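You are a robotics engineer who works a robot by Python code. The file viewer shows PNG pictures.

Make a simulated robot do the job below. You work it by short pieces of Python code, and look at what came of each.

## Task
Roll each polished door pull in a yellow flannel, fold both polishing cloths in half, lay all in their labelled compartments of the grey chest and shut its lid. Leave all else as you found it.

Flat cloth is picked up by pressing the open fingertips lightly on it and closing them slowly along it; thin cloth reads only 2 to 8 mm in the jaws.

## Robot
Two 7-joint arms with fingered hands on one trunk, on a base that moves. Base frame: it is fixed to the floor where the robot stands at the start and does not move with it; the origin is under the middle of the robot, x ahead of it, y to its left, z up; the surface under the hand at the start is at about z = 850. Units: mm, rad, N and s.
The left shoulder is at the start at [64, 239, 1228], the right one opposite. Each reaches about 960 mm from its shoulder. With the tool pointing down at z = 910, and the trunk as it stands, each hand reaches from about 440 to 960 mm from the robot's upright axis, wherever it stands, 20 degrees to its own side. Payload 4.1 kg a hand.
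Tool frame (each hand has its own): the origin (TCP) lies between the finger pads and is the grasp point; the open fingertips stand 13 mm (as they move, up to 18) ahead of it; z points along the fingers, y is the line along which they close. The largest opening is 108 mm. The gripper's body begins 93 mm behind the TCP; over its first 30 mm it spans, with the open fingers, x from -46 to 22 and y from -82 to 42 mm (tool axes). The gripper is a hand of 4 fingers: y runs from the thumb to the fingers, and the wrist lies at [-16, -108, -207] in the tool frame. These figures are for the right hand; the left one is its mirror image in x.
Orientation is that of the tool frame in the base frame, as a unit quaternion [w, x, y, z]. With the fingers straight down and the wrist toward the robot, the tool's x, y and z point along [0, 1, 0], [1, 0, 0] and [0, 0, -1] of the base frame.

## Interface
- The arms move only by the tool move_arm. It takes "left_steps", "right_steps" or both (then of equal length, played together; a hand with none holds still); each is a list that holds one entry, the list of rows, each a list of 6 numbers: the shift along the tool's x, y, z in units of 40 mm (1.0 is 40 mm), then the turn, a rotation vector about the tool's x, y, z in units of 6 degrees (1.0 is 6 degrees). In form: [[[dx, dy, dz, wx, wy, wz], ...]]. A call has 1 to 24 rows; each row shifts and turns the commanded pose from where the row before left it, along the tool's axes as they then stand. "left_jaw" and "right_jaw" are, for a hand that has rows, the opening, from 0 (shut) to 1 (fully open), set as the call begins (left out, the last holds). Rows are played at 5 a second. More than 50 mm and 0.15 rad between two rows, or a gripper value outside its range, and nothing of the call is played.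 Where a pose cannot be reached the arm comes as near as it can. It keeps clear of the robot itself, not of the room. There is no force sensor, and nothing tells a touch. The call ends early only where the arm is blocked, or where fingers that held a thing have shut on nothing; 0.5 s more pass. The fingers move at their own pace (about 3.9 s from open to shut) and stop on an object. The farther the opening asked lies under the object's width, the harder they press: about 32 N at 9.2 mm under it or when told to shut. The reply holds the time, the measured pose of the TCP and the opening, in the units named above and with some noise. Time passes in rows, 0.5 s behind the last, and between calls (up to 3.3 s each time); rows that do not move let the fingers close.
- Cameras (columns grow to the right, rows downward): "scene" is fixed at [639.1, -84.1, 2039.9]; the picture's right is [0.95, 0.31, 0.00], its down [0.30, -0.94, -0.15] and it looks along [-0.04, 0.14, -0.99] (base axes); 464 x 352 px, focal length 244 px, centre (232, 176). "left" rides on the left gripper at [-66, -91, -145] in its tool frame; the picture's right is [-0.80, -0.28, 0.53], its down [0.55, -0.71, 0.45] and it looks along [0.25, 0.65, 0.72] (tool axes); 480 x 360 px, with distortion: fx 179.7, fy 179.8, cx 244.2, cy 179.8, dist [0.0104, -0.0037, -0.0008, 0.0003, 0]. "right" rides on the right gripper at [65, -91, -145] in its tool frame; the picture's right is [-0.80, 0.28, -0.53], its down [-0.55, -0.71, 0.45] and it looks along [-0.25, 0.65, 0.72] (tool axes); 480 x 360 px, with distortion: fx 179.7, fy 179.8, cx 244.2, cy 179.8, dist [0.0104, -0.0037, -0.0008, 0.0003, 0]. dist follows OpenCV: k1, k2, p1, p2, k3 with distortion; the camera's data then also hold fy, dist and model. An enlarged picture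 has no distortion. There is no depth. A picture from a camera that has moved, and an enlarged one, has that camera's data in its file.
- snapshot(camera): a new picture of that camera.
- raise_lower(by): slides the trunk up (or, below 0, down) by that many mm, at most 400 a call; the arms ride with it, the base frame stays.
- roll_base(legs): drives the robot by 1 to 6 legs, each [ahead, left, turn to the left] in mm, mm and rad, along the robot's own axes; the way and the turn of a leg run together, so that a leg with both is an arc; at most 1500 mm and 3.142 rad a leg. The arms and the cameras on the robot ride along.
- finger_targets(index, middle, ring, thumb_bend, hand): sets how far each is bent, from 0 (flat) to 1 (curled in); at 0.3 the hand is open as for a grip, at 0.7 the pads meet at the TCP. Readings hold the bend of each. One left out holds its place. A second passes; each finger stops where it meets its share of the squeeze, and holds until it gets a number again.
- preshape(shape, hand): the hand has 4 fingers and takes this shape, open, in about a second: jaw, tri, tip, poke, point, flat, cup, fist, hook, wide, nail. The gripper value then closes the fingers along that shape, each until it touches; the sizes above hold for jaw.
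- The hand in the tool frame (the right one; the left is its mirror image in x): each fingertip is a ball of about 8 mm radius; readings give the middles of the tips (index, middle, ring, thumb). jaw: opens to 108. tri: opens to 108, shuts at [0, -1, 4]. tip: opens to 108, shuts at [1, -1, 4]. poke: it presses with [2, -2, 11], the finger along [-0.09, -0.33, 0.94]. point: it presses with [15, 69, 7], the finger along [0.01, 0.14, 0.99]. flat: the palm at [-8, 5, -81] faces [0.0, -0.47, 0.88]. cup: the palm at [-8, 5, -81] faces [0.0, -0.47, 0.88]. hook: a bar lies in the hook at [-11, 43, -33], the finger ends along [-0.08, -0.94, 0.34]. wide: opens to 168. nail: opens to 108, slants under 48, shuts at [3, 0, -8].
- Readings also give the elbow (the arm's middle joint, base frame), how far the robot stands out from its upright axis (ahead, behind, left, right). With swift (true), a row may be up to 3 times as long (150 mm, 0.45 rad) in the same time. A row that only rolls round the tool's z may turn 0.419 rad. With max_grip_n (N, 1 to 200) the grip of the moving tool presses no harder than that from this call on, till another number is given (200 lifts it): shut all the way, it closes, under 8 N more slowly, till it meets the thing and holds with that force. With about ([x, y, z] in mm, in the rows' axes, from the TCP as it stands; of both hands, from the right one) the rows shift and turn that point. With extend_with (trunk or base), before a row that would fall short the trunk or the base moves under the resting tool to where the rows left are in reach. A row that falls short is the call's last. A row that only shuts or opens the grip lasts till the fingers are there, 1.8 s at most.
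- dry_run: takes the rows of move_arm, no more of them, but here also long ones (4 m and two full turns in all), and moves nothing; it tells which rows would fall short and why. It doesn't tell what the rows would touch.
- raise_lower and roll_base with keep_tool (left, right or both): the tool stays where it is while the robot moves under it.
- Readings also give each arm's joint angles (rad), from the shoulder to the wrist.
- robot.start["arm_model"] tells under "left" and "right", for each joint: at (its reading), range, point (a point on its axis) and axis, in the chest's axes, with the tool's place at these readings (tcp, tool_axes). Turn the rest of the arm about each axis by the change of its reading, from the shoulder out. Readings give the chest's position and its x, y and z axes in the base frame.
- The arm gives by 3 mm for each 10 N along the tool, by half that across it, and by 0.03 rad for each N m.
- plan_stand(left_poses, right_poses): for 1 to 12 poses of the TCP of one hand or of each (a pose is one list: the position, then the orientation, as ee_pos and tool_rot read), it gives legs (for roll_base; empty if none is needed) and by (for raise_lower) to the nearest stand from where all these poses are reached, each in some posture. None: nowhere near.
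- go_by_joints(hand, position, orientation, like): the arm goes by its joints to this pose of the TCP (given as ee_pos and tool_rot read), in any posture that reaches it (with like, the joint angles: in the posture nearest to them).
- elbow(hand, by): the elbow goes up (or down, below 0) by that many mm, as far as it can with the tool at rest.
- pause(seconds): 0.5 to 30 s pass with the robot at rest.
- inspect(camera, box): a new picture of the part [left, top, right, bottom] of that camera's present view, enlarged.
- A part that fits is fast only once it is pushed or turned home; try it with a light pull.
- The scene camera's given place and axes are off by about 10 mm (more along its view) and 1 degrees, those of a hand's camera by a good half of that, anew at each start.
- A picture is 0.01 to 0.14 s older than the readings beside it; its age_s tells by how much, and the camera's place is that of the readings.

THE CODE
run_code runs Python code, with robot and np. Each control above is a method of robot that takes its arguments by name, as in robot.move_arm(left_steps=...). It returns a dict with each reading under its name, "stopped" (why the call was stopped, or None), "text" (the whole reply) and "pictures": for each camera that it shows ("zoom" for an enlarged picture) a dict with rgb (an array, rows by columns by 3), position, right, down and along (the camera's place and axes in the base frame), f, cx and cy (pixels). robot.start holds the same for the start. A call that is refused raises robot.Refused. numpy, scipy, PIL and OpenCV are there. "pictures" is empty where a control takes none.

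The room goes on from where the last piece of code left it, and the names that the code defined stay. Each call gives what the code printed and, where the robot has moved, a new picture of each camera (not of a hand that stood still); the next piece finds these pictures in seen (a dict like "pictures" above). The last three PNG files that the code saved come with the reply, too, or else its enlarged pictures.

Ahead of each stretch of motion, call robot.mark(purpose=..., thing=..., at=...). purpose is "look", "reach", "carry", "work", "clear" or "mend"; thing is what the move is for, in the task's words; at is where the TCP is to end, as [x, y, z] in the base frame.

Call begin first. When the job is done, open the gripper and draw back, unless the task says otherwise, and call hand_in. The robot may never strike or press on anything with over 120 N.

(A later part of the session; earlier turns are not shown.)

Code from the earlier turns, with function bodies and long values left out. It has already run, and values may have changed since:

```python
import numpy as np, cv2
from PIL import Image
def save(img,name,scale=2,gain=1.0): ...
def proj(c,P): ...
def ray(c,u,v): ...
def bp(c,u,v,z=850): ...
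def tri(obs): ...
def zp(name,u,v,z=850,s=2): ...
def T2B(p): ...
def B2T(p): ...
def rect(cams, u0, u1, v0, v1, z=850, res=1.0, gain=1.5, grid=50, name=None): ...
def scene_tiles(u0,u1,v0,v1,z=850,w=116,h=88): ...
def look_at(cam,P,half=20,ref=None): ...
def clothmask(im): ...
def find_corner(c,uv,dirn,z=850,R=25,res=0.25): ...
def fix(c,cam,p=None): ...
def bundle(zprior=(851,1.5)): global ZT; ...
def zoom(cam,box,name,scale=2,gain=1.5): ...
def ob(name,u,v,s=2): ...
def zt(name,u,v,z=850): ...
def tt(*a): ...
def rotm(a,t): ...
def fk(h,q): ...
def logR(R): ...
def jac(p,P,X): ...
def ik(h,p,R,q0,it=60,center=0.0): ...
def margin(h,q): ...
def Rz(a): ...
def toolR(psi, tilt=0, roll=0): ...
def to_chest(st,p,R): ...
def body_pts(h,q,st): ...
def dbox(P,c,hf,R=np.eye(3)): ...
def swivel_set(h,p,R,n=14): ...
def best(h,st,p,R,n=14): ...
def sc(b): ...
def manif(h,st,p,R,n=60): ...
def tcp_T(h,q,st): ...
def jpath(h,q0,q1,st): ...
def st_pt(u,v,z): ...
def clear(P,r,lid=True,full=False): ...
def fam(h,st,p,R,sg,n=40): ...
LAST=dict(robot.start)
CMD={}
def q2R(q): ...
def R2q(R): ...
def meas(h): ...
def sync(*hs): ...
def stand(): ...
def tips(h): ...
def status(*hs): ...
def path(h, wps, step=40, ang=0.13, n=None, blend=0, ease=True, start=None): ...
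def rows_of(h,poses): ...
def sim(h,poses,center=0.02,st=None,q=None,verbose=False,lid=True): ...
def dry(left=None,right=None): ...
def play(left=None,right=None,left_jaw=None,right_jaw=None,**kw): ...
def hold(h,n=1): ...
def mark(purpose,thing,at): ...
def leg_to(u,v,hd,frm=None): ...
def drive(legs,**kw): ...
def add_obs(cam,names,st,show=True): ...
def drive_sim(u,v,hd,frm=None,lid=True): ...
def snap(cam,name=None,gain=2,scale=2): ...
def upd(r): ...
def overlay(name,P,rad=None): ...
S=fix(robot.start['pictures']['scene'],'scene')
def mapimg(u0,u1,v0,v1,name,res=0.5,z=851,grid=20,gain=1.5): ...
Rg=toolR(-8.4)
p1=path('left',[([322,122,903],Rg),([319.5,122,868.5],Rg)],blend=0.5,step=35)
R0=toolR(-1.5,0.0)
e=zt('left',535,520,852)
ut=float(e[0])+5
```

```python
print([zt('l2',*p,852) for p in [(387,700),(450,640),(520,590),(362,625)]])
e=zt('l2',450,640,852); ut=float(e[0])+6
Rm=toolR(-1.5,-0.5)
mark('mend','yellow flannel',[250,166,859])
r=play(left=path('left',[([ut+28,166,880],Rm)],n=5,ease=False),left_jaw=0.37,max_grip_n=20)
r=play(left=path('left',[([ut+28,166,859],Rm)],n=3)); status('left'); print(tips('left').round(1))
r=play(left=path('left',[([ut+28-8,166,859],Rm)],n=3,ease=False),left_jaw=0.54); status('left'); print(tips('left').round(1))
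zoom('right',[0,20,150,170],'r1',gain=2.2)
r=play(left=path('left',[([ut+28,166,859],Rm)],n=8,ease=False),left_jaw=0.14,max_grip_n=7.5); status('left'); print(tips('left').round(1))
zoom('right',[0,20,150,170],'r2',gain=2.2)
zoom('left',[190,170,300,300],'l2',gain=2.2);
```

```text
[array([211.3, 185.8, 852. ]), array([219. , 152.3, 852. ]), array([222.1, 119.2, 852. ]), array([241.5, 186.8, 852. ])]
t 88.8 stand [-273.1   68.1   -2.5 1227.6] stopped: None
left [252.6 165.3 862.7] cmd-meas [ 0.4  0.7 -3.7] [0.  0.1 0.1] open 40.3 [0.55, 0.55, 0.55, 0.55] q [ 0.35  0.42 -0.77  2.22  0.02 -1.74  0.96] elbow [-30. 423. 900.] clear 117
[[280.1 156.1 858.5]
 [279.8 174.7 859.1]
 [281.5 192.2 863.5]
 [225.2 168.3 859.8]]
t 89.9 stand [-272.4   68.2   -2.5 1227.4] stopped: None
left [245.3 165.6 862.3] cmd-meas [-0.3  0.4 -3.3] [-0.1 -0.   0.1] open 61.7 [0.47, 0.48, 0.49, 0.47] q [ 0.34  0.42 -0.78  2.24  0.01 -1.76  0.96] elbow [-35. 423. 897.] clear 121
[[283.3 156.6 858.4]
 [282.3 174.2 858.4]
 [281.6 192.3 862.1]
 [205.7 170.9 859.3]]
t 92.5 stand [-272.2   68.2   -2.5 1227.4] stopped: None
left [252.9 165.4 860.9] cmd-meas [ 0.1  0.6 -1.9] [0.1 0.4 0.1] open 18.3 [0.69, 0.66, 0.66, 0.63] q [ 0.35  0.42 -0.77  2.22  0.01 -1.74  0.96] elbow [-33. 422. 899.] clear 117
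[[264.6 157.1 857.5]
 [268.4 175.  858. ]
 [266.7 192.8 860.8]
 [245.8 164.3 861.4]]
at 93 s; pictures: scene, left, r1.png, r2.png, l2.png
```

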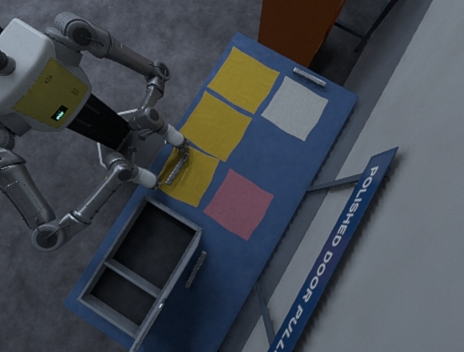

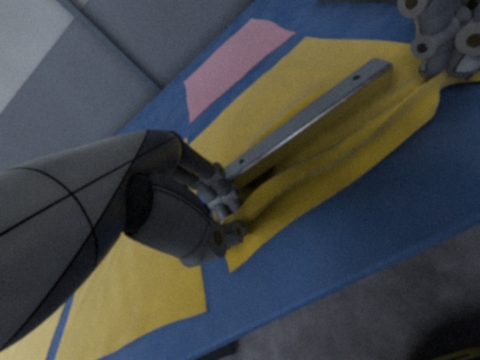

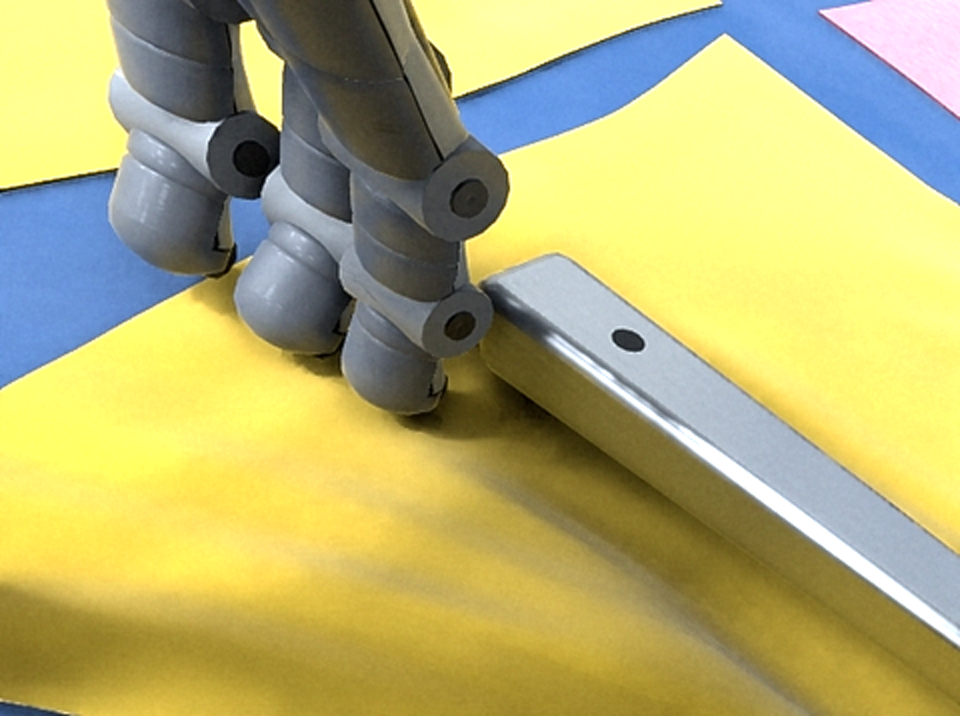

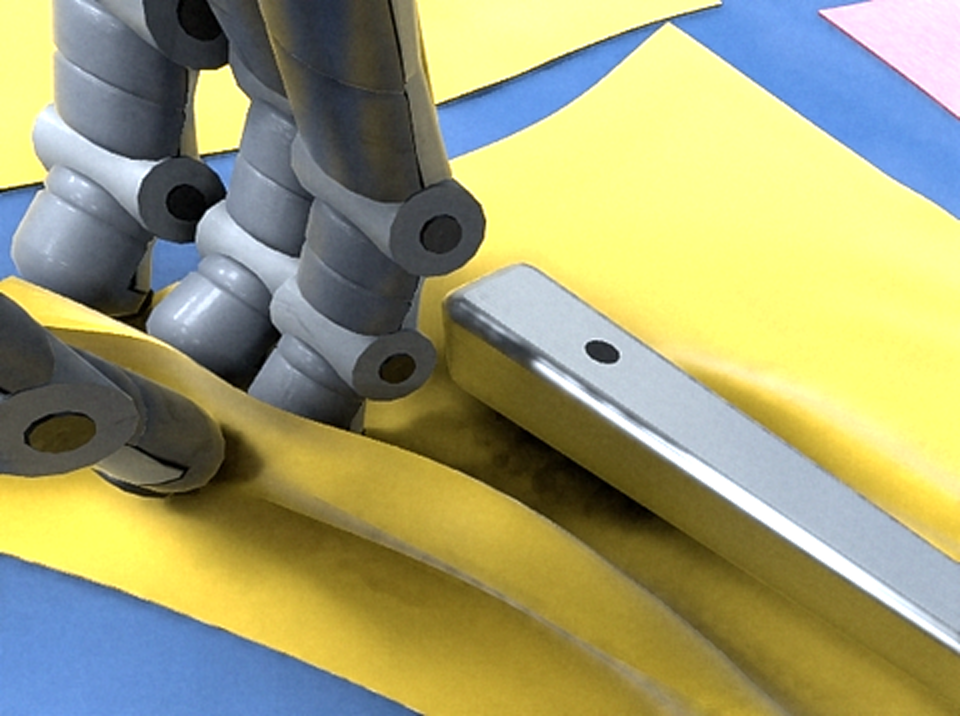

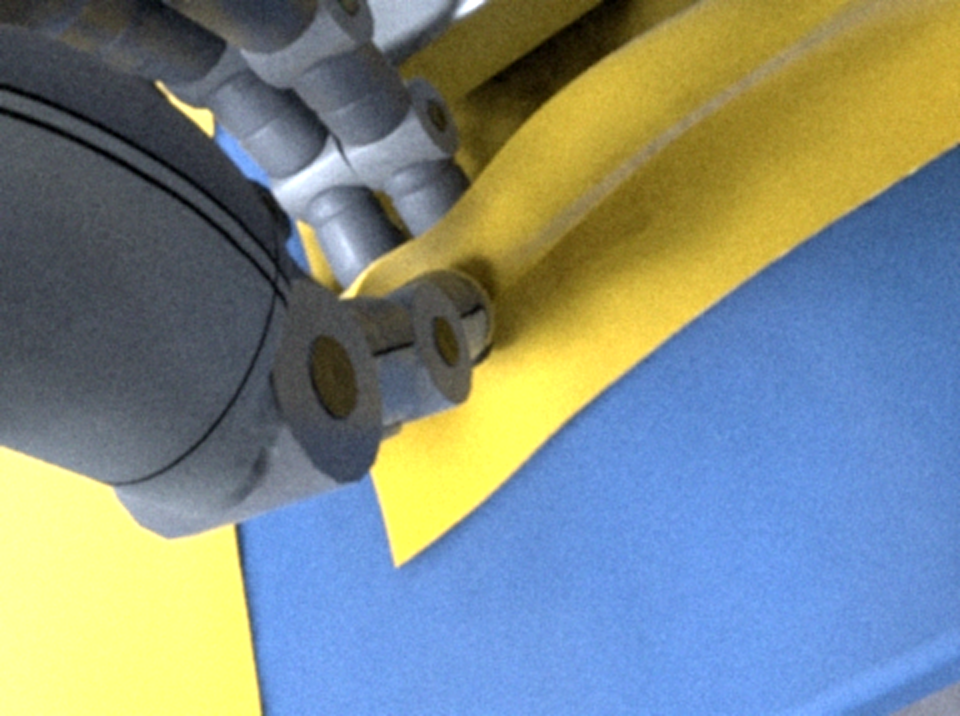

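```python
mark('work','yellow flannel',[266,163,888])
r=play(left=path('left',[([255,166,860],Rm)],n=3,ease=False),left_jaw=0.0,max_grip_n=15); status('left'); print(LAST['left_fingertips'])
r=play(left=path('left',[([268,166,885],Rm)],n=3,ease=False)); status(); print(LAST['left_fingertips'])
zoom('right',[0,0,320,300],'r2',gain=2);
zoom('left',[160,0,480,300],'l2',gain=2);
mapimg(160,520,-120,260,'m');
```

```text
t 94.1 stand [-272.4   68.3   -2.5 1227.4] stopped: None
left [254.7 165.2 861.1] cmd-meas [ 0.3  0.8 -1.1] [0.1 0.3 0.1] open 10.1 [0.7, 0.7, 0.7, 0.68] q [ 0.35  0.41 -0.77  2.21  0.01 -1.74  0.96] elbow [-31. 422. 899.] clear 116
[[-7.9, 10.2, 3.0], [9.6, 8.7, 3.0], [26.7, 7.8, 0.0], [-1.9, -3.9, 0.1]]
t 95.2 stand [-271.7   68.3   -2.5 1227.3] stopped: None
left [267.6 165.3 884.8] cmd-meas [0.4 0.7 0.2] [0.  0.1 0.1] open 6.9 [0.7, 0.7, 0.7, 0.69] q [ 0.4   0.4  -0.73  2.22  0.06 -1.79  0.94] elbow [-11. 415. 907.] clear 107
right [252.4 -27.8 885.4] cmd-meas [ 0.6  1.8 -0.4] [ 0.2 -0.1  0.1] open 0.0 [0.68, 0.72, 0.72, 0.7] q [ 1.1   0.77 -1.19  2.05 -2.48  1.51 -1.69] elbow [ 115. -371. 1138.] clear 125
[[-8.6, 10.2, 3.8], [10.5, 7.7, 1.5], [27.1, 6.7, -0.8], [-2.7, -4.0, 1.2]]
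at 96 s; pictures: scene, left, r2.png, l2.png, m.png
```

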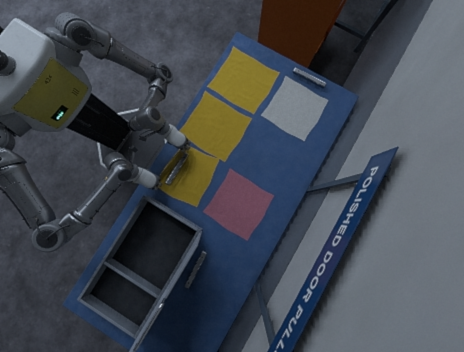

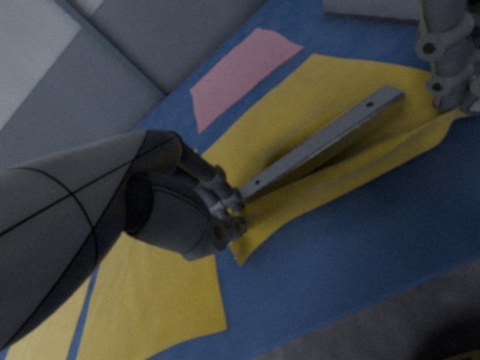

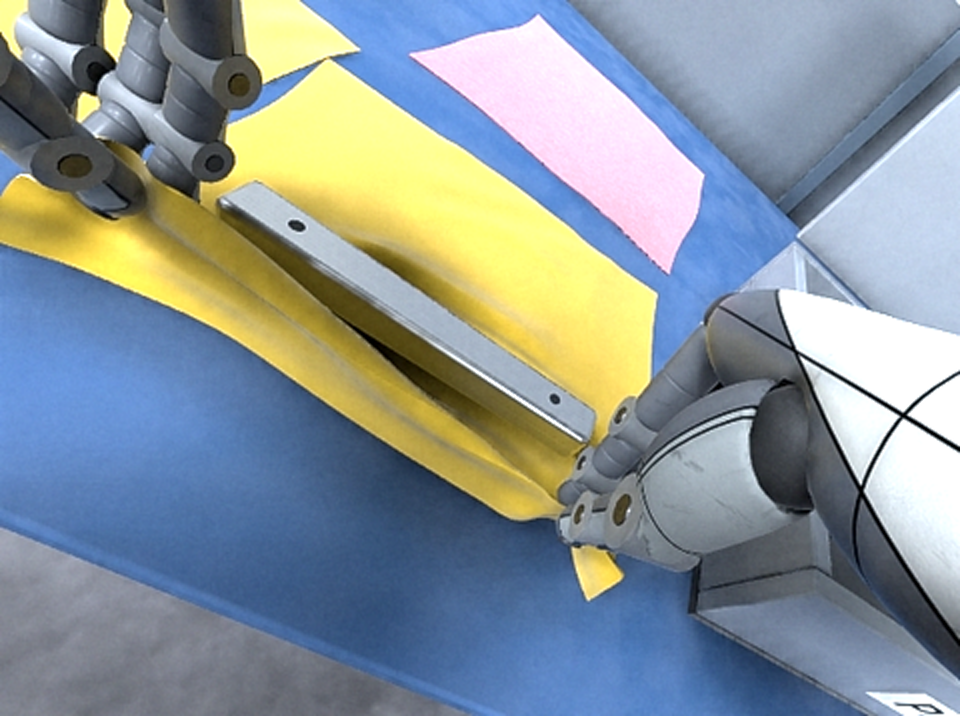

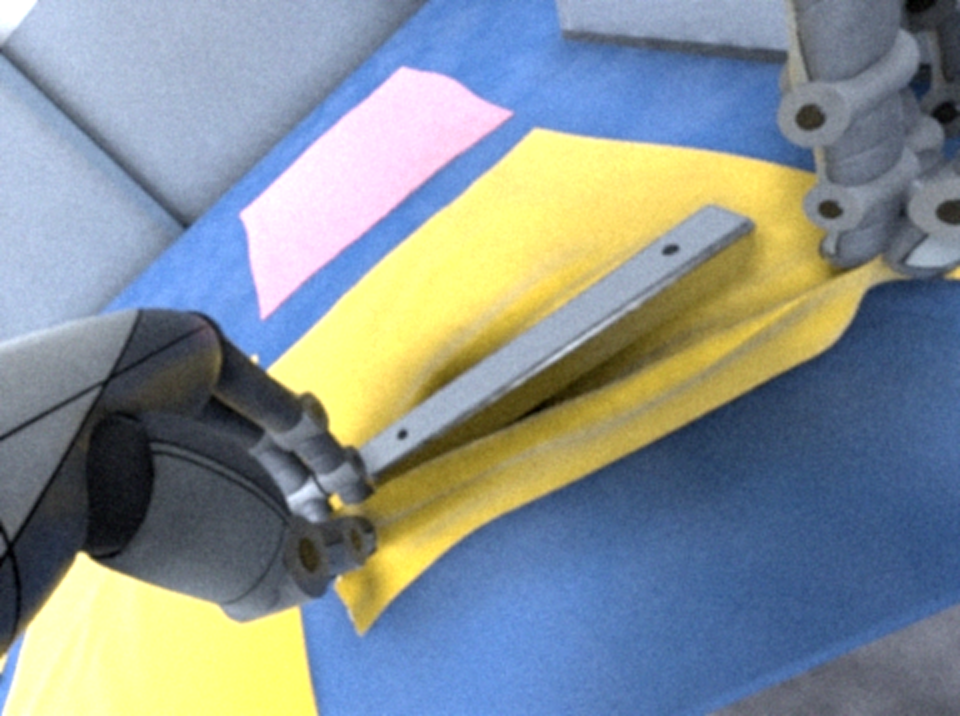

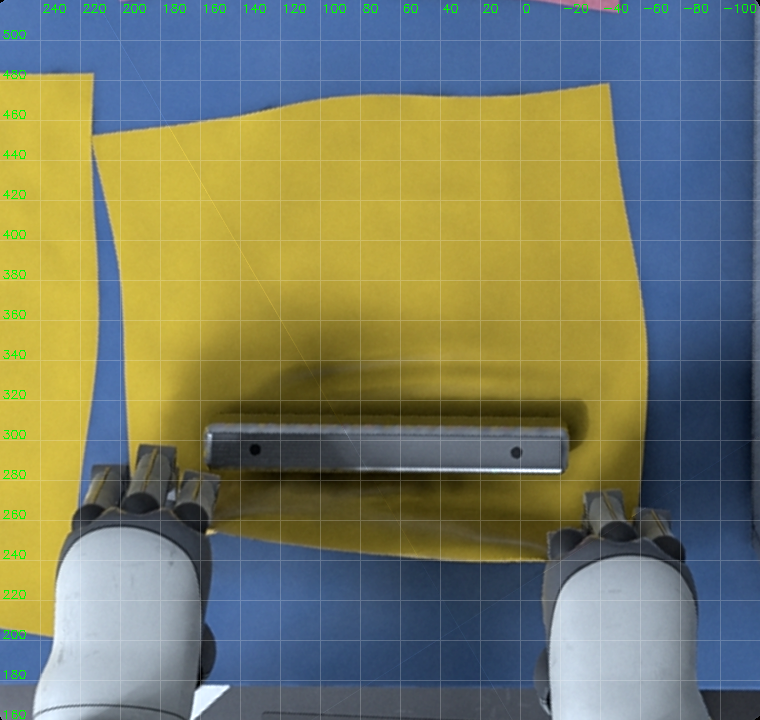

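```python
Rt=lambda t: toolR(-1.0,t)
pl=path('left',[([285,167,900],Rt(3)),([312,167,900],Rt(10)),([332,167,886],Rt(18)),([338,167,873],Rt(20))],n=10,blend=0.4)
pr=path('right',[([275,-29,910],Rt(3)),([308,-29,912],Rt(10)),([330,-29,892],Rt(18)),([337,-29,873],Rt(20))],n=10,blend=0.4)
sim('left',pl,center=0,verbose=True); sim('right',pr,center=0); dry(pl,pr)
```

```text
[273. 166. 889.] [ 0.42  0.4  -0.71  2.2   0.1  -1.8   0.93] ez 911 clr 102 0.0
[283. 167. 896.] [ 0.46  0.39 -0.67  2.17  0.16 -1.84  0.92] ez 917 clr 97 0.0
[292. 167. 899.] [ 0.49  0.38 -0.64  2.13  0.21 -1.86  0.91] ez 923 clr 92 0.0
[301. 167. 900.] [ 0.52  0.37 -0.62  2.09  0.26 -1.88  0.9 ] ez 929 clr 89 0.0
[310. 167. 899.] [ 0.55  0.36 -0.6   2.04  0.31 -1.89  0.89] ez 934 clr 87 0.0
[317. 167. 896.] [ 0.57  0.36 -0.58  1.99  0.35 -1.9   0.87] ez 939 clr 86 0.0
[323. 167. 892.] [ 0.59  0.35 -0.57  1.94  0.39 -1.9   0.86] ez 943 clr 85 0.0
[329. 167. 886.] [ 0.61  0.34 -0.55  1.89  0.42 -1.91  0.85] ez 947 clr 84 0.0
[335. 167. 879.] [ 0.63  0.33 -0.55  1.84  0.45 -1.9   0.84] ez 950 clr 82 0.0
[338. 167. 873.] [ 0.63  0.33 -0.55  1.81  0.46 -1.89  0.83] ez 951 clr 80 0.0
left sim rows 10 err 0.0 min clear 80.0 min margin 0.1 q end [ 0.63  0.33 -0.55  1.81  0.46 -1.89  0.83]
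right sim rows 10 err 0.001 min clear 107.0 min margin 0.41 q end [ 1.15  0.66 -1.14  1.47 -2.08  1.37 -2.15]
every row is in reach
left fingertips at the last pose, as now bent (base frame): [[372.0, 77.0, 866.0], [375.0, 95.0, 867.0], [377.0, 112.0, 871.0], [362.0, 86.0, 873.0]]
right fingertips at the last pose, as now bent (base frame): [[324.0, -100.0, 867.0], [318.0, -115.0, 869.0], [314.0, -131.0, 872.0], [312.0, -102.0, 872.0]]
at 100 s; pictures: scene
```

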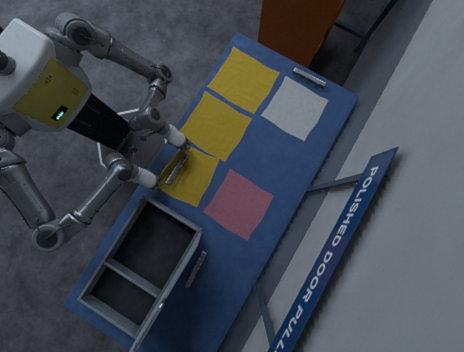

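```python
mark('work','yellow flannel',[338,167,873])
r=play(left=pl,right=pr); status()
zoom('right',[0,0,320,360],'r2',gain=2);
zoom('left',[160,0,480,360],'l2',gain=2);
mapimg(160,520,-120,260,'m');
```

```text
t 102.2 stand [-273.1   68.1   -2.5 1228. ] stopped: None
left [337.6 166.  876.6] cmd-meas [ 0.4  1.  -3.6] [0.2 0.4 0.2] open 5.5 [0.69, 0.7, 0.71, 0.73] q [ 0.63  0.33 -0.55  1.83  0.46 -1.9   0.84] elbow [ 69. 375. 951.] clear 83
right [336.6 -31.2 878.3] cmd-meas [ 0.4  2.2 -5.3] [-0.3 -0.2  0.2] open 0.0 [0.68, 0.72, 0.72, 0.7] q [ 1.16  0.68 -1.14  1.48 -2.06  1.36 -2.14] elbow [ 138. -334. 1147.] clear 112
at 102 s; pictures: scene, right, left, r2.png, l2.png, m.png
```

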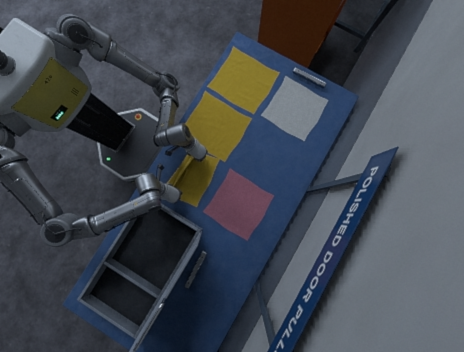

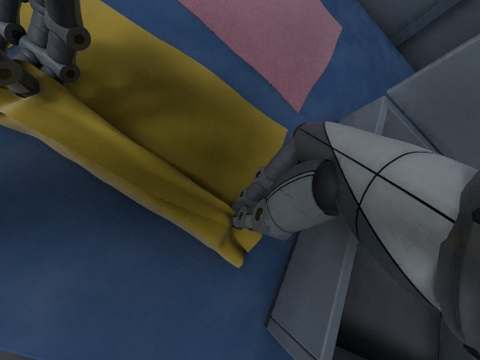

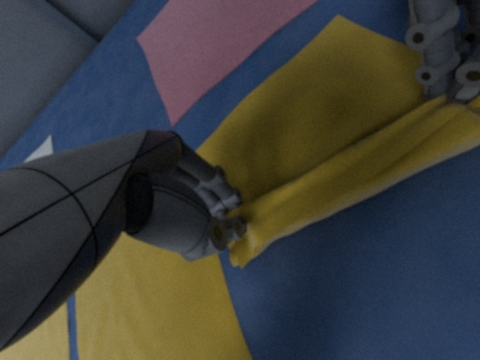

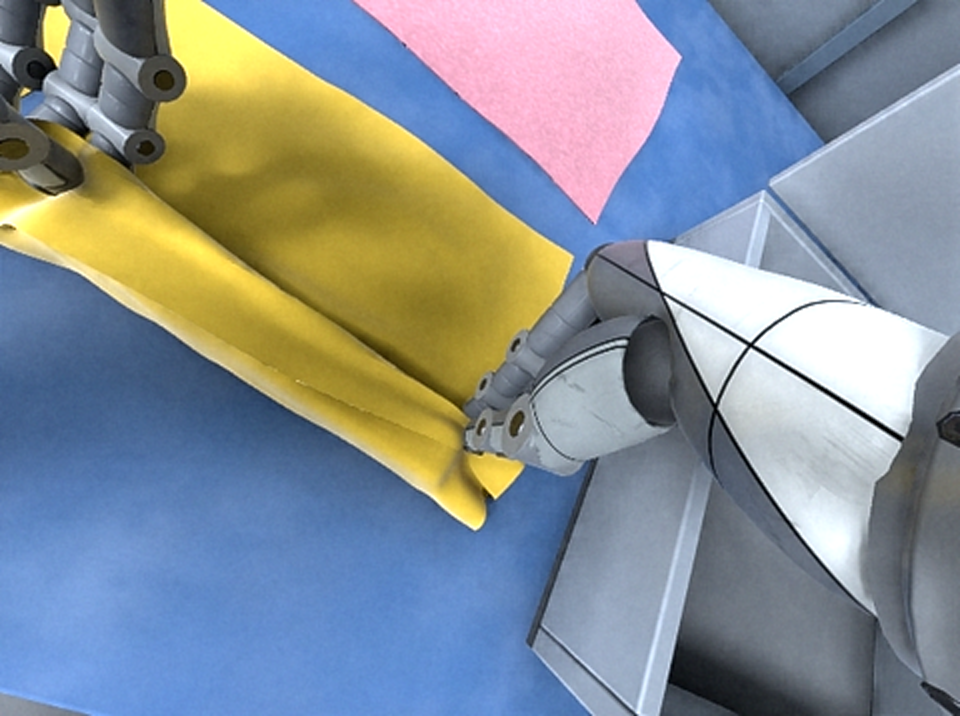

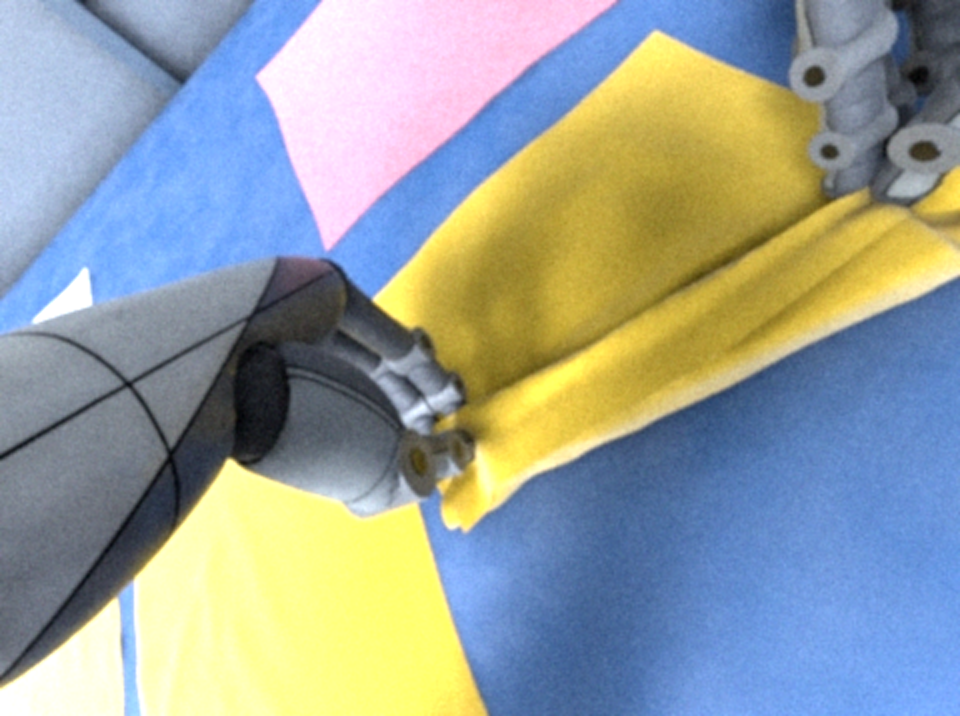

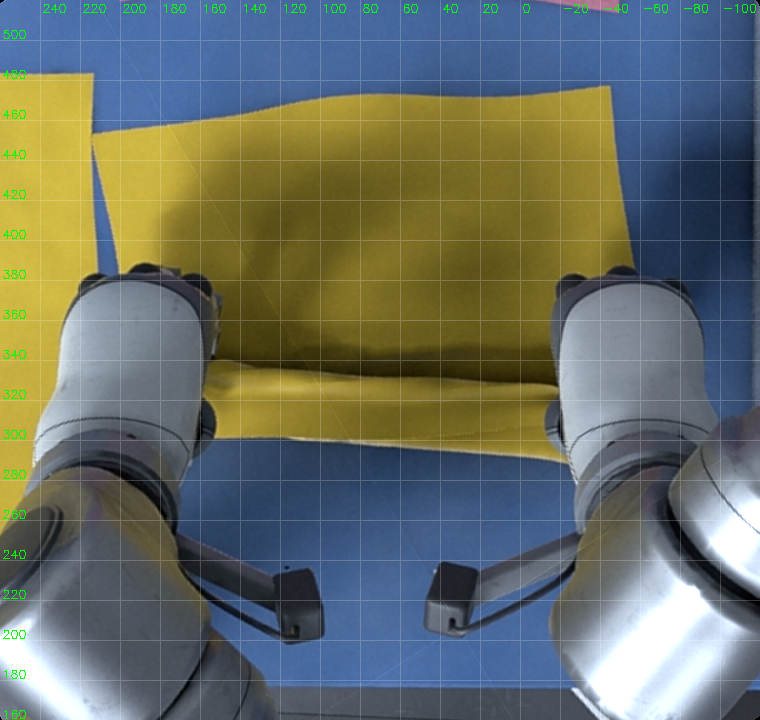

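```python
mark('clear','yellow flannel',[350,167,925])
pl=path('left',[([346,167,880],Rt(18)),([356,167,880],Rt(15))],n=5,ease=False)
pr=path('right',[([346,-29,881],Rt(18)),([356,-29,881],Rt(15))],n=5,ease=False)
pl+=path('left',[([356,170,925],Rt(5))],n=3,start=pl[-1]); pr+=path('right',[([356,-29,925],Rt(5))],n=3,start=pr[-1])
r=play(left=pl,right=pr,left_jaw=0.3,right_jaw=0.3); status()
zoom('right',[0,40,320,360],'r2',gain=2);
zoom('left',[160,40,480,360],'l2',gain=2);
mapimg(160,520,-120,260,'m');
```

```text
t 104.6 stand [-270.8   68.3   -2.5 1228.1] stopped: None
left [355.6 169.6 925.4] cmd-meas [ 0.4  0.4 -0.4] [ 0.1  0.1 -0.3] open 33.0 [0.58, 0.58, 0.58, 0.58] q [ 0.62  0.37 -0.57  1.98  0.29 -1.83  0.86] elbow [ 65. 390. 953.] clear 90
right [355.5 -30.9 925.2] cmd-meas [ 0.5  1.9 -0.2] [-0.  -0.2 -0. ] open 31.3 [0.58, 0.58, 0.58, 0.59] q [ 1.2   0.74 -1.13  1.69 -2.26  1.36 -1.97] elbow [ 135. -352. 1172.] clear 148
at 105 s; pictures: scene, right, left, r2.png, l2.png, m.png
```

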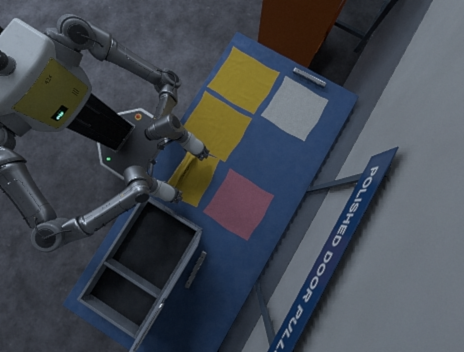

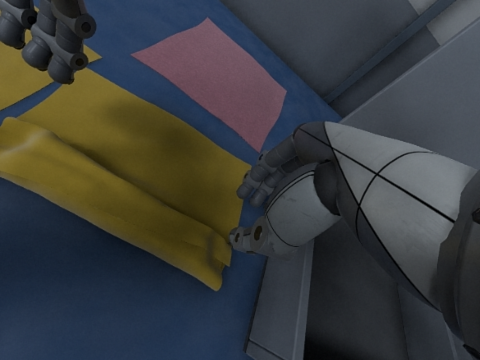

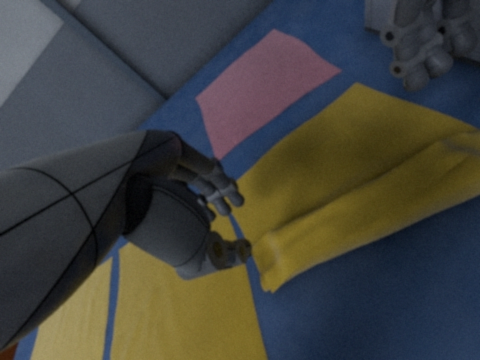

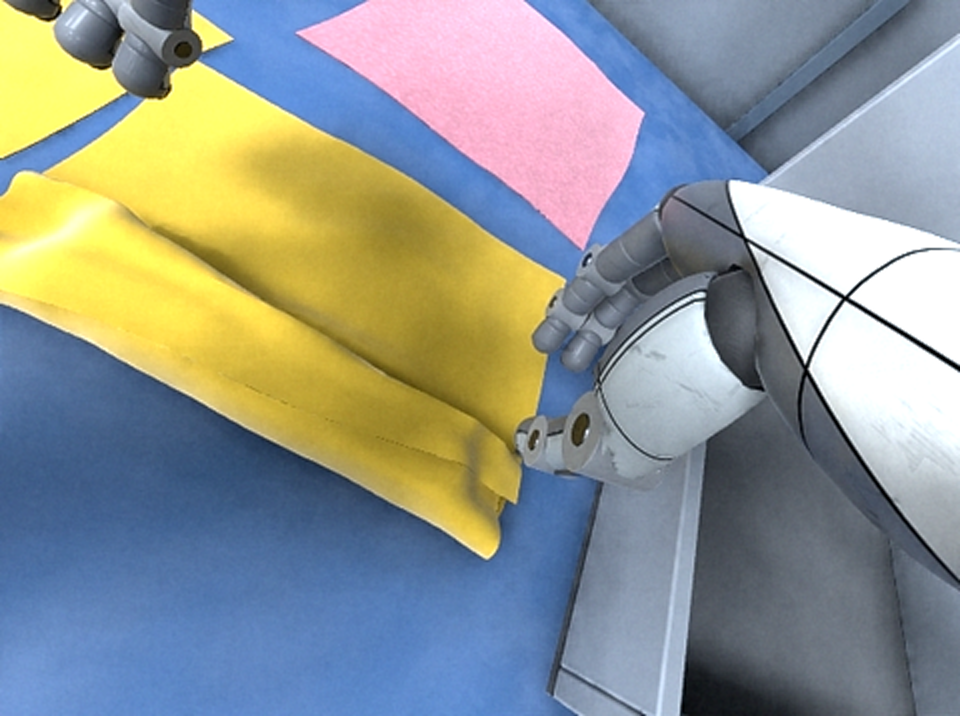

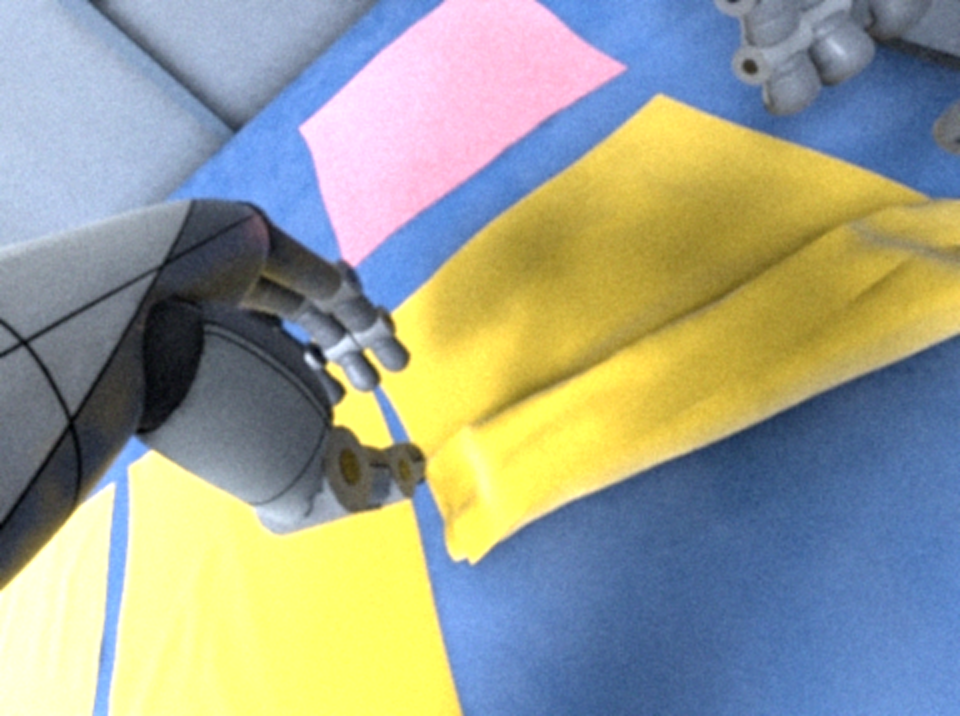

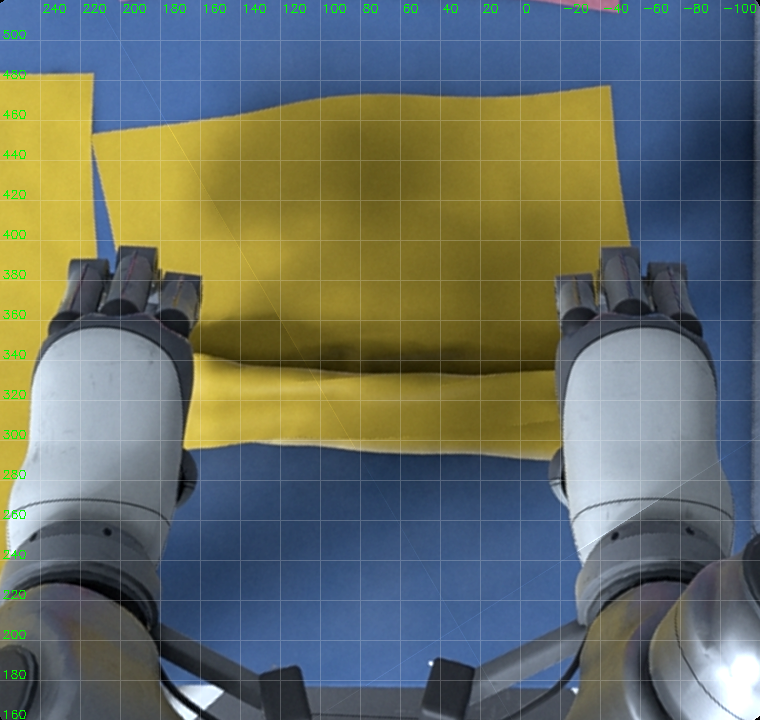

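```python
def section(obs,name='sec',u0=260,u1=400):
    # obs: list of (image name,(u,v),label): draws the sight rays in the u-z plane
    im=np.full((480,int((u1-u0)*6),3),255,np.uint8)
    f=lambda u,z:(int((u-u0)*6),int((920-z)*6))
    for u in range(int(u0),int(u1),10): cv2.line(im,f(u,840),f(u,920),(220,220,220),1); cv2.putText(im,str(u),f(u,843),0,0.35,(0,0,0))
    for z in range(850,920,10): cv2.line(im,f(u0,z),f(u1,z),(220,220,220),1); cv2.putText(im,str(z),f(u0,z),0,0.35,(0,0,0))
    cols=[(255,0,0),(0,150,0),(0,0,255),(200,120,0),(150,0,150),(0,150,150)]
    for i,(a,b,lab) in enumerate(obs):
        cv2.line(im,f(a[0],a[2]),f(b[0],b[2]),cols[i%6],1); cv2.putText(im,lab+' v%d'%((a[1]+b[1])/2),(f(*( a+(b-a)*(0.95-0.09*i))[[0,2]])),0,0.4,cols[i%6])
    Image.fromarray(im).save(name+'.png')
def rr(n,p,lab): return (zt(n,*p,850),zt(n,*p,915),lab)
def sr(u,v,lab):
    P=T2B([u,v,851]); d=S['position']-P; return (B2T(P),B2T(P+d*64/d[2]),lab)
section([rr('r2',(250,432),'R rear'),rr('r2',(270,305),'R front'),rr('r2',(250,387),'R edge'),rr('l2',(700,448),'L rear'),rr('l2',(680,318),'L front'),sr(293.5,60,'S rear'),sr(333,60,'S front')])
zoom('scene',[160,140,220,200],'s2',gain=1.7);
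```

```text
at 105 s; pictures: sec.png, s2.png
```

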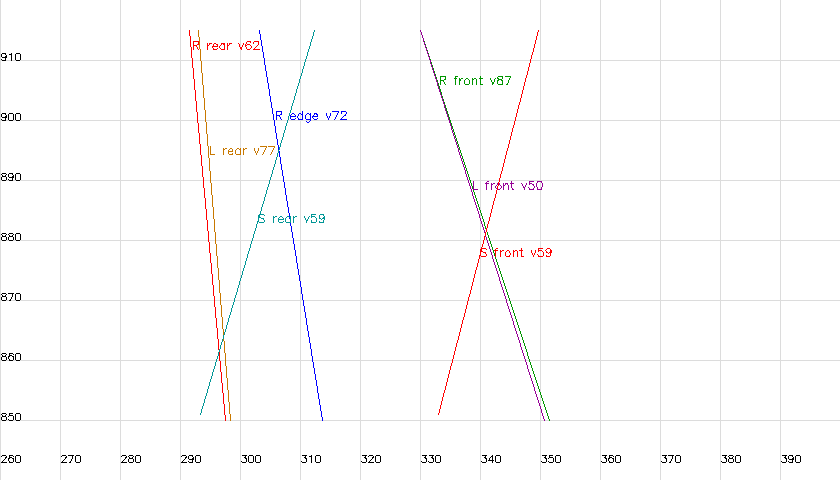

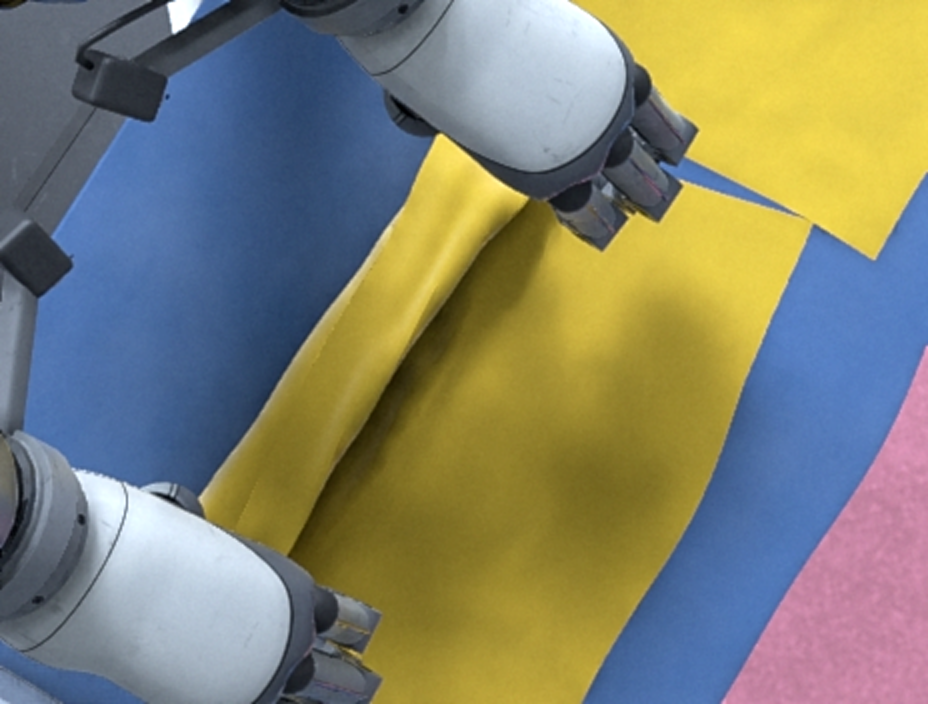

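```python
def tcp_for(h,R,tip_world,tip_local): return np.asarray(tip_world,float)-R@np.asarray(tip_local,float)
RH=toolR(-2,6)
FT=np.array([0,39.5,4.2])   # between index and middle at jaw 0.6
pl=path('left',[([310,300,935],toolR(-45))],n=7)
a=tcp_for('right',RH,[314,66,905],FT); b=tcp_for('right',RH,[314,66,882],FT)
pr=hold('right',1)+path('right',[(a,RH)],n=6)
sim('left',pl,center=0); sim('right',pr,center=0); dry(pl,pr)
mark('reach','yellow flannel',b)
r=play(left=pl,right=pr,right_jaw=0.6,max_grip_n=30); status(); print(LAST['right_fingertips'])
r=play(right=path('right',[(b,RH)],n=3)); status('right'); print(tips('right').round(1))
snap('left',gain=1.8); zoom('right',[100,100,380,330],'r2',gain=2);
```

```text
left sim rows 7 err 0.0 min clear 94.0 min margin 0.22 q end [ 0.39  0.78 -0.26  2.16  0.99 -1.45  0.06]
right sim rows 7 err 0.001 min clear 145.0 min margin 0.44 q end [ 1.23  0.53 -1.18  1.8  -2.35  1.57 -1.71]
every row is in reach
left fingertips at the last pose, as now bent (base frame): [[374.0, 198.0, 931.0], [390.0, 208.0, 931.0], [404.0, 217.0, 935.0], [357.0, 244.0, 932.0]]
right fingertips at the last pose, as now bent (base frame): [[307.0, 5.0, 906.0], [303.0, -13.0, 907.0], [298.0, -29.0, 910.0], [258.0, 8.0, 913.0]]
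t 106.5 stand [-271.3   69.8   -2.5 1227.2] stopped: None
left [309.3 300.  935.3] cmd-meas [ 0.7 -0.  -0.3] [0.2 0.1 0.1] open 33.0 [0.58, 0.58, 0.58, 0.58] q [ 0.39  0.79 -0.27  2.17  0.99 -1.45  0.07] elbow [-19. 552. 989.] clear 156
right [274.6  66.7 913.1] cmd-meas [0.5 0.7 0.2] [ 0.5 -0.   0.1] open 63.0 [0.46, 0.46, 0.46, 0.47] q [ 1.24  0.54 -1.19  1.82 -2.34  1.57 -1.69] elbow [ 162. -278. 1154.] clear 167
[[7.8, 39.5, 5.2], [-9.9, 39.7, 3.8], [-27.0, 39.6, 1.0], [-4.0, -41.2, 3.0]]
t 107.4 stand [-271.9   69.7   -2.5 1227.2] stopped: None
right [274.7  67.2 892.1] cmd-meas [ 0.5  0.1 -1.8] [0.4 0.1 0.1] open 62.8 [0.47, 0.47, 0.46, 0.47] q [ 1.21  0.52 -1.2   1.8  -2.38  1.55 -1.7 ] elbow [ 158. -277. 1138.] clear 155
[[313.1  74.3 882.6]
 [312.7  55.4 884.6]
 [313.   38.8 887.2]
 [233.3  64.7 893.4]]
at 107 s; pictures: scene, right, left, left.png, r2.png
```

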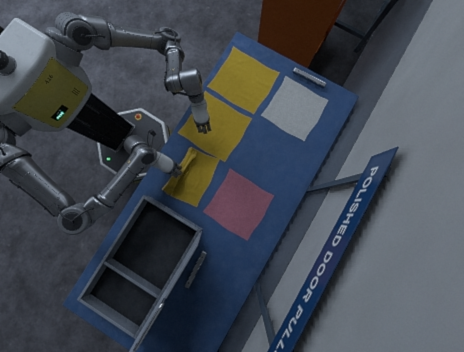

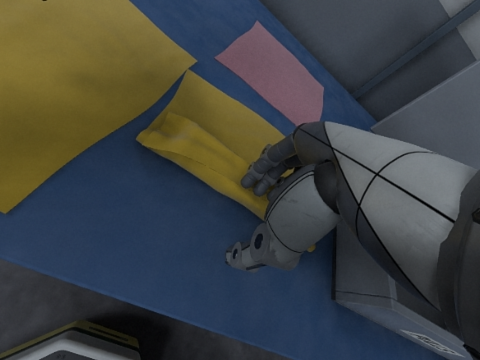

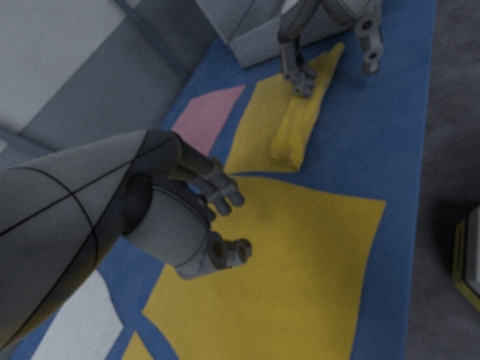

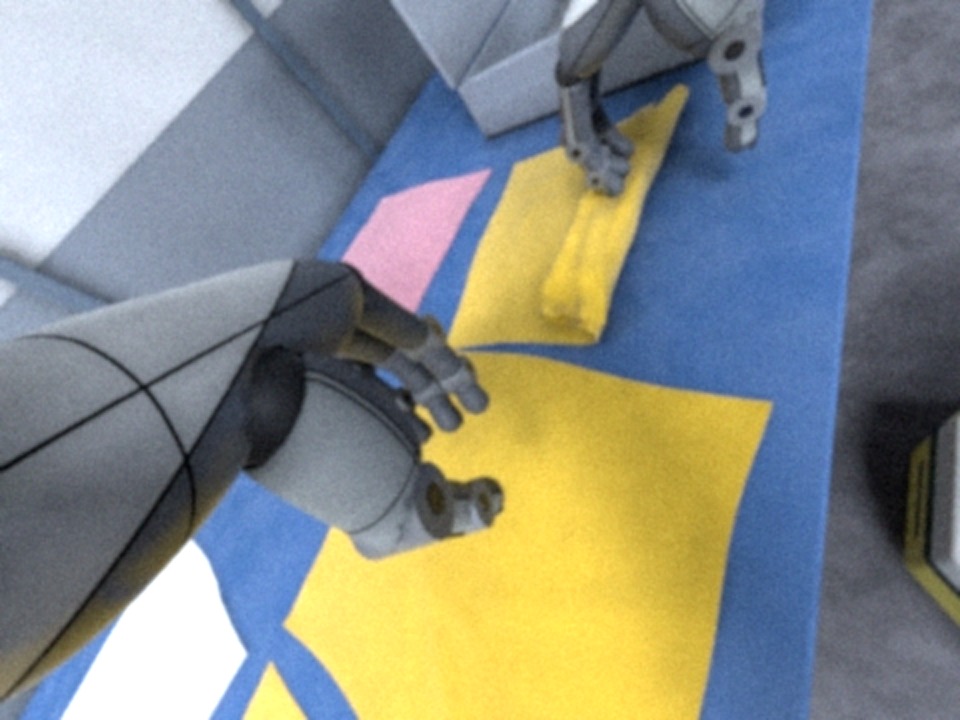

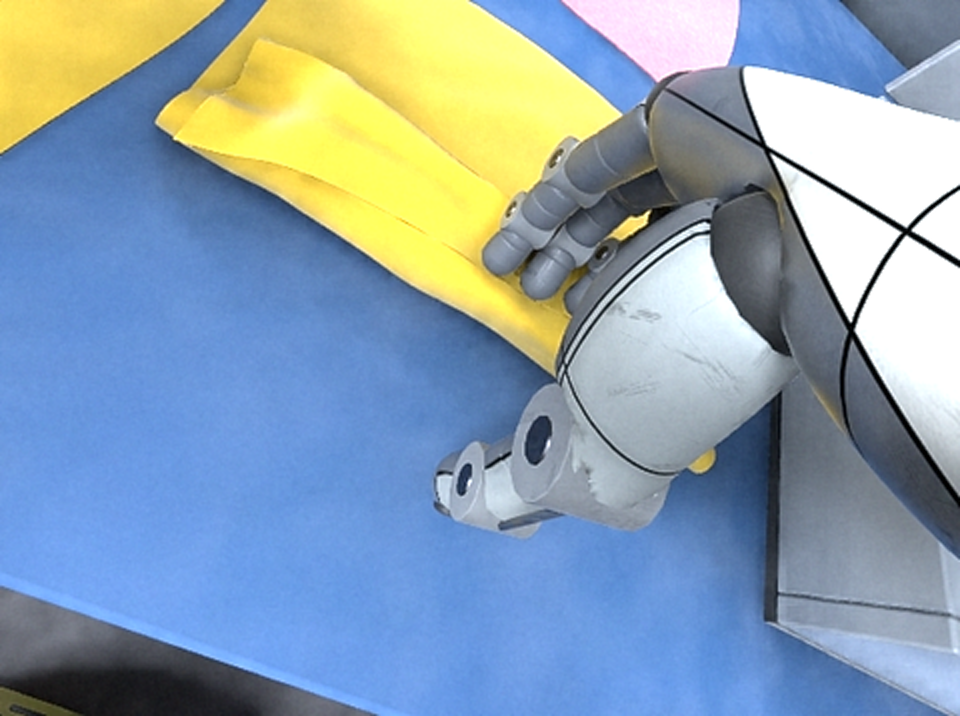

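```python
mark('work','yellow flannel',CMD['right'][0]+[44,0,0])
p=CMD['right'][0]
r=play(right=path('right',[(p+[22,0,0],RH)],n=4,ease=False)); status('right'); print(tips('right').round(1))
zoom('left',[240,30,380,190],'l2',gain=1.8); zoom('right',[60,80,340,310],'r2',gain=1.8);
mapimg(200,520,-120,260,'m');
```

```text
t 108.5 stand [-271.7   69.8   -2.5 1227.1] stopped: None
right [296.7  67.5 892.2] cmd-meas [ 0.5 -0.2 -1.9] [-0.  -0.1  0.1] open 65.9 [0.46, 0.46, 0.46, 0.45] q [ 1.22  0.52 -1.19  1.73 -2.37  1.51 -1.74] elbow [ 159. -275. 1141.] clear 157
[[336.9  75.1 884.3]
 [335.6  55.9 884. ]
 [335.   39.1 887. ]
 [255.3  65.  893.6]]
at 109 s; pictures: scene, right, l2.png, r2.png, m.png
```

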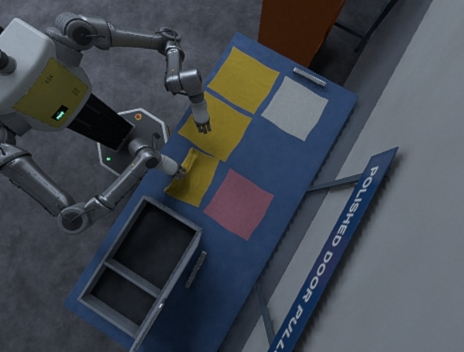

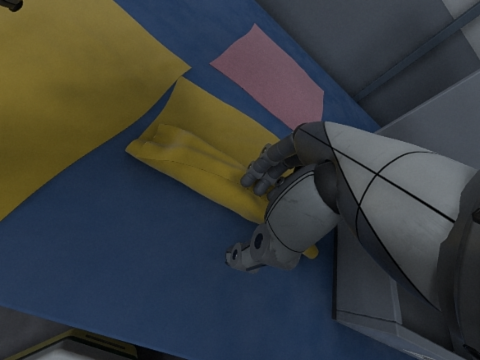

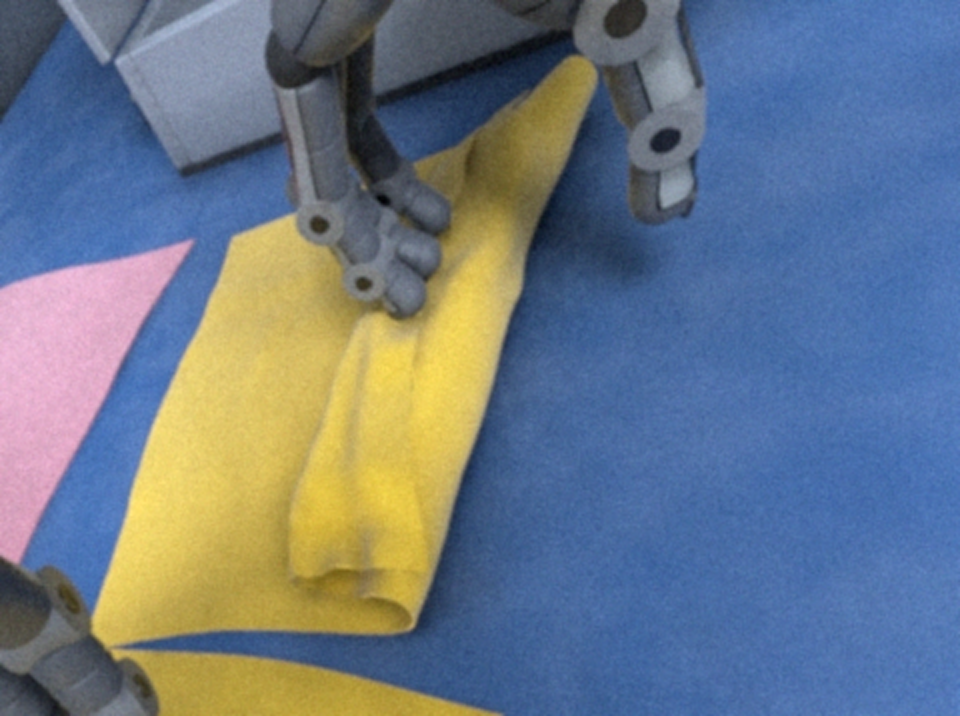

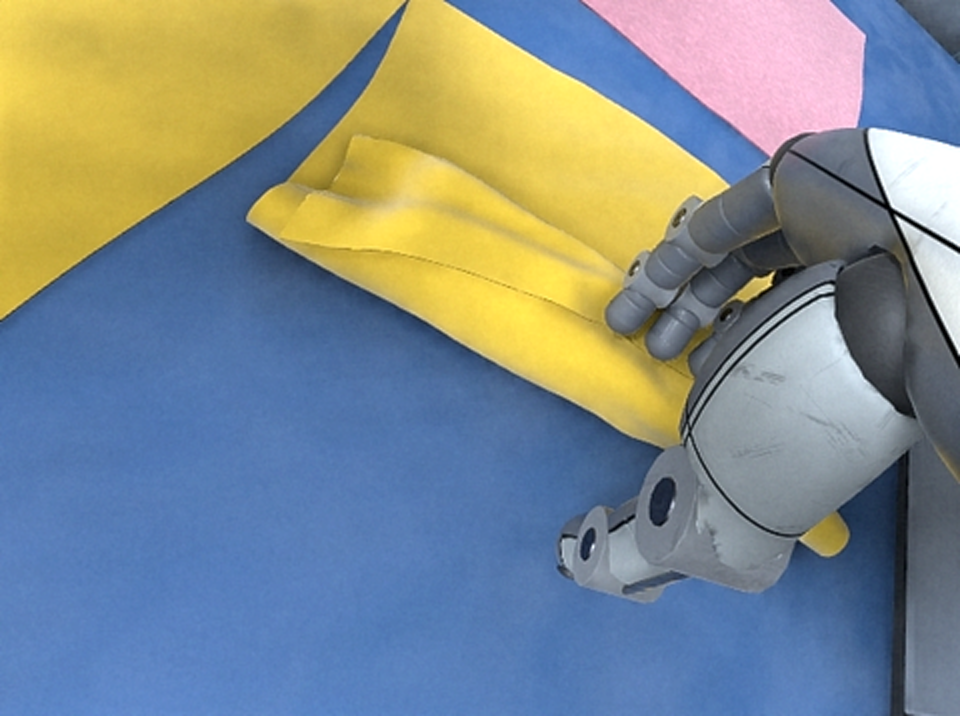

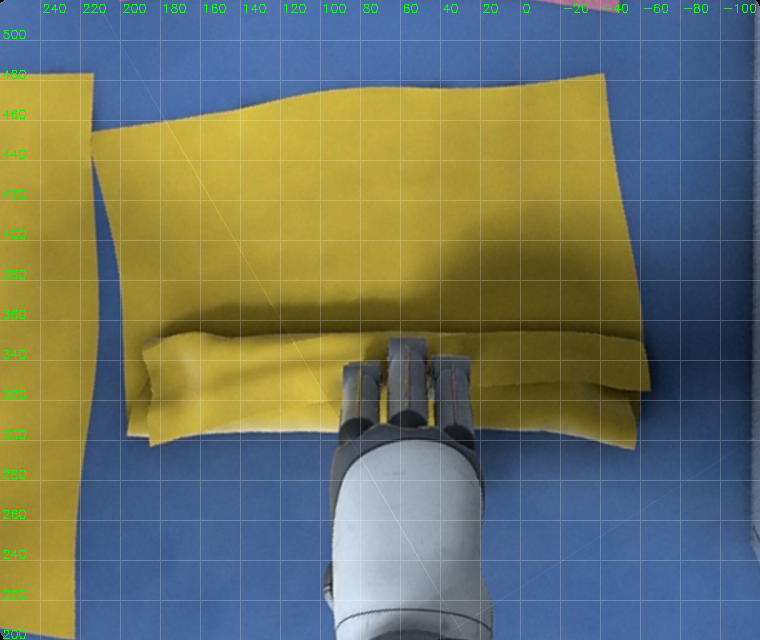

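```python
section([rr('r2',(520,372),'R rear'),rr('r2',(590,255),'R front'),rr('r2',(560,305),'R edge'),rr('l2',(490,400),'L rear'),rr('l2',(340,362),'L front'),rr('l2',(413,360),'L edge'),sr(304,100,'S rear'),sr(353,100,'S front')])
zoom('right',[150,130,290,240],'r3',gain=1.6);
zoom('scene',[165,145,215,205],'s2',gain=1.7);
```

```text
at 109 s; pictures: sec.png, r3.png, s2.png
```

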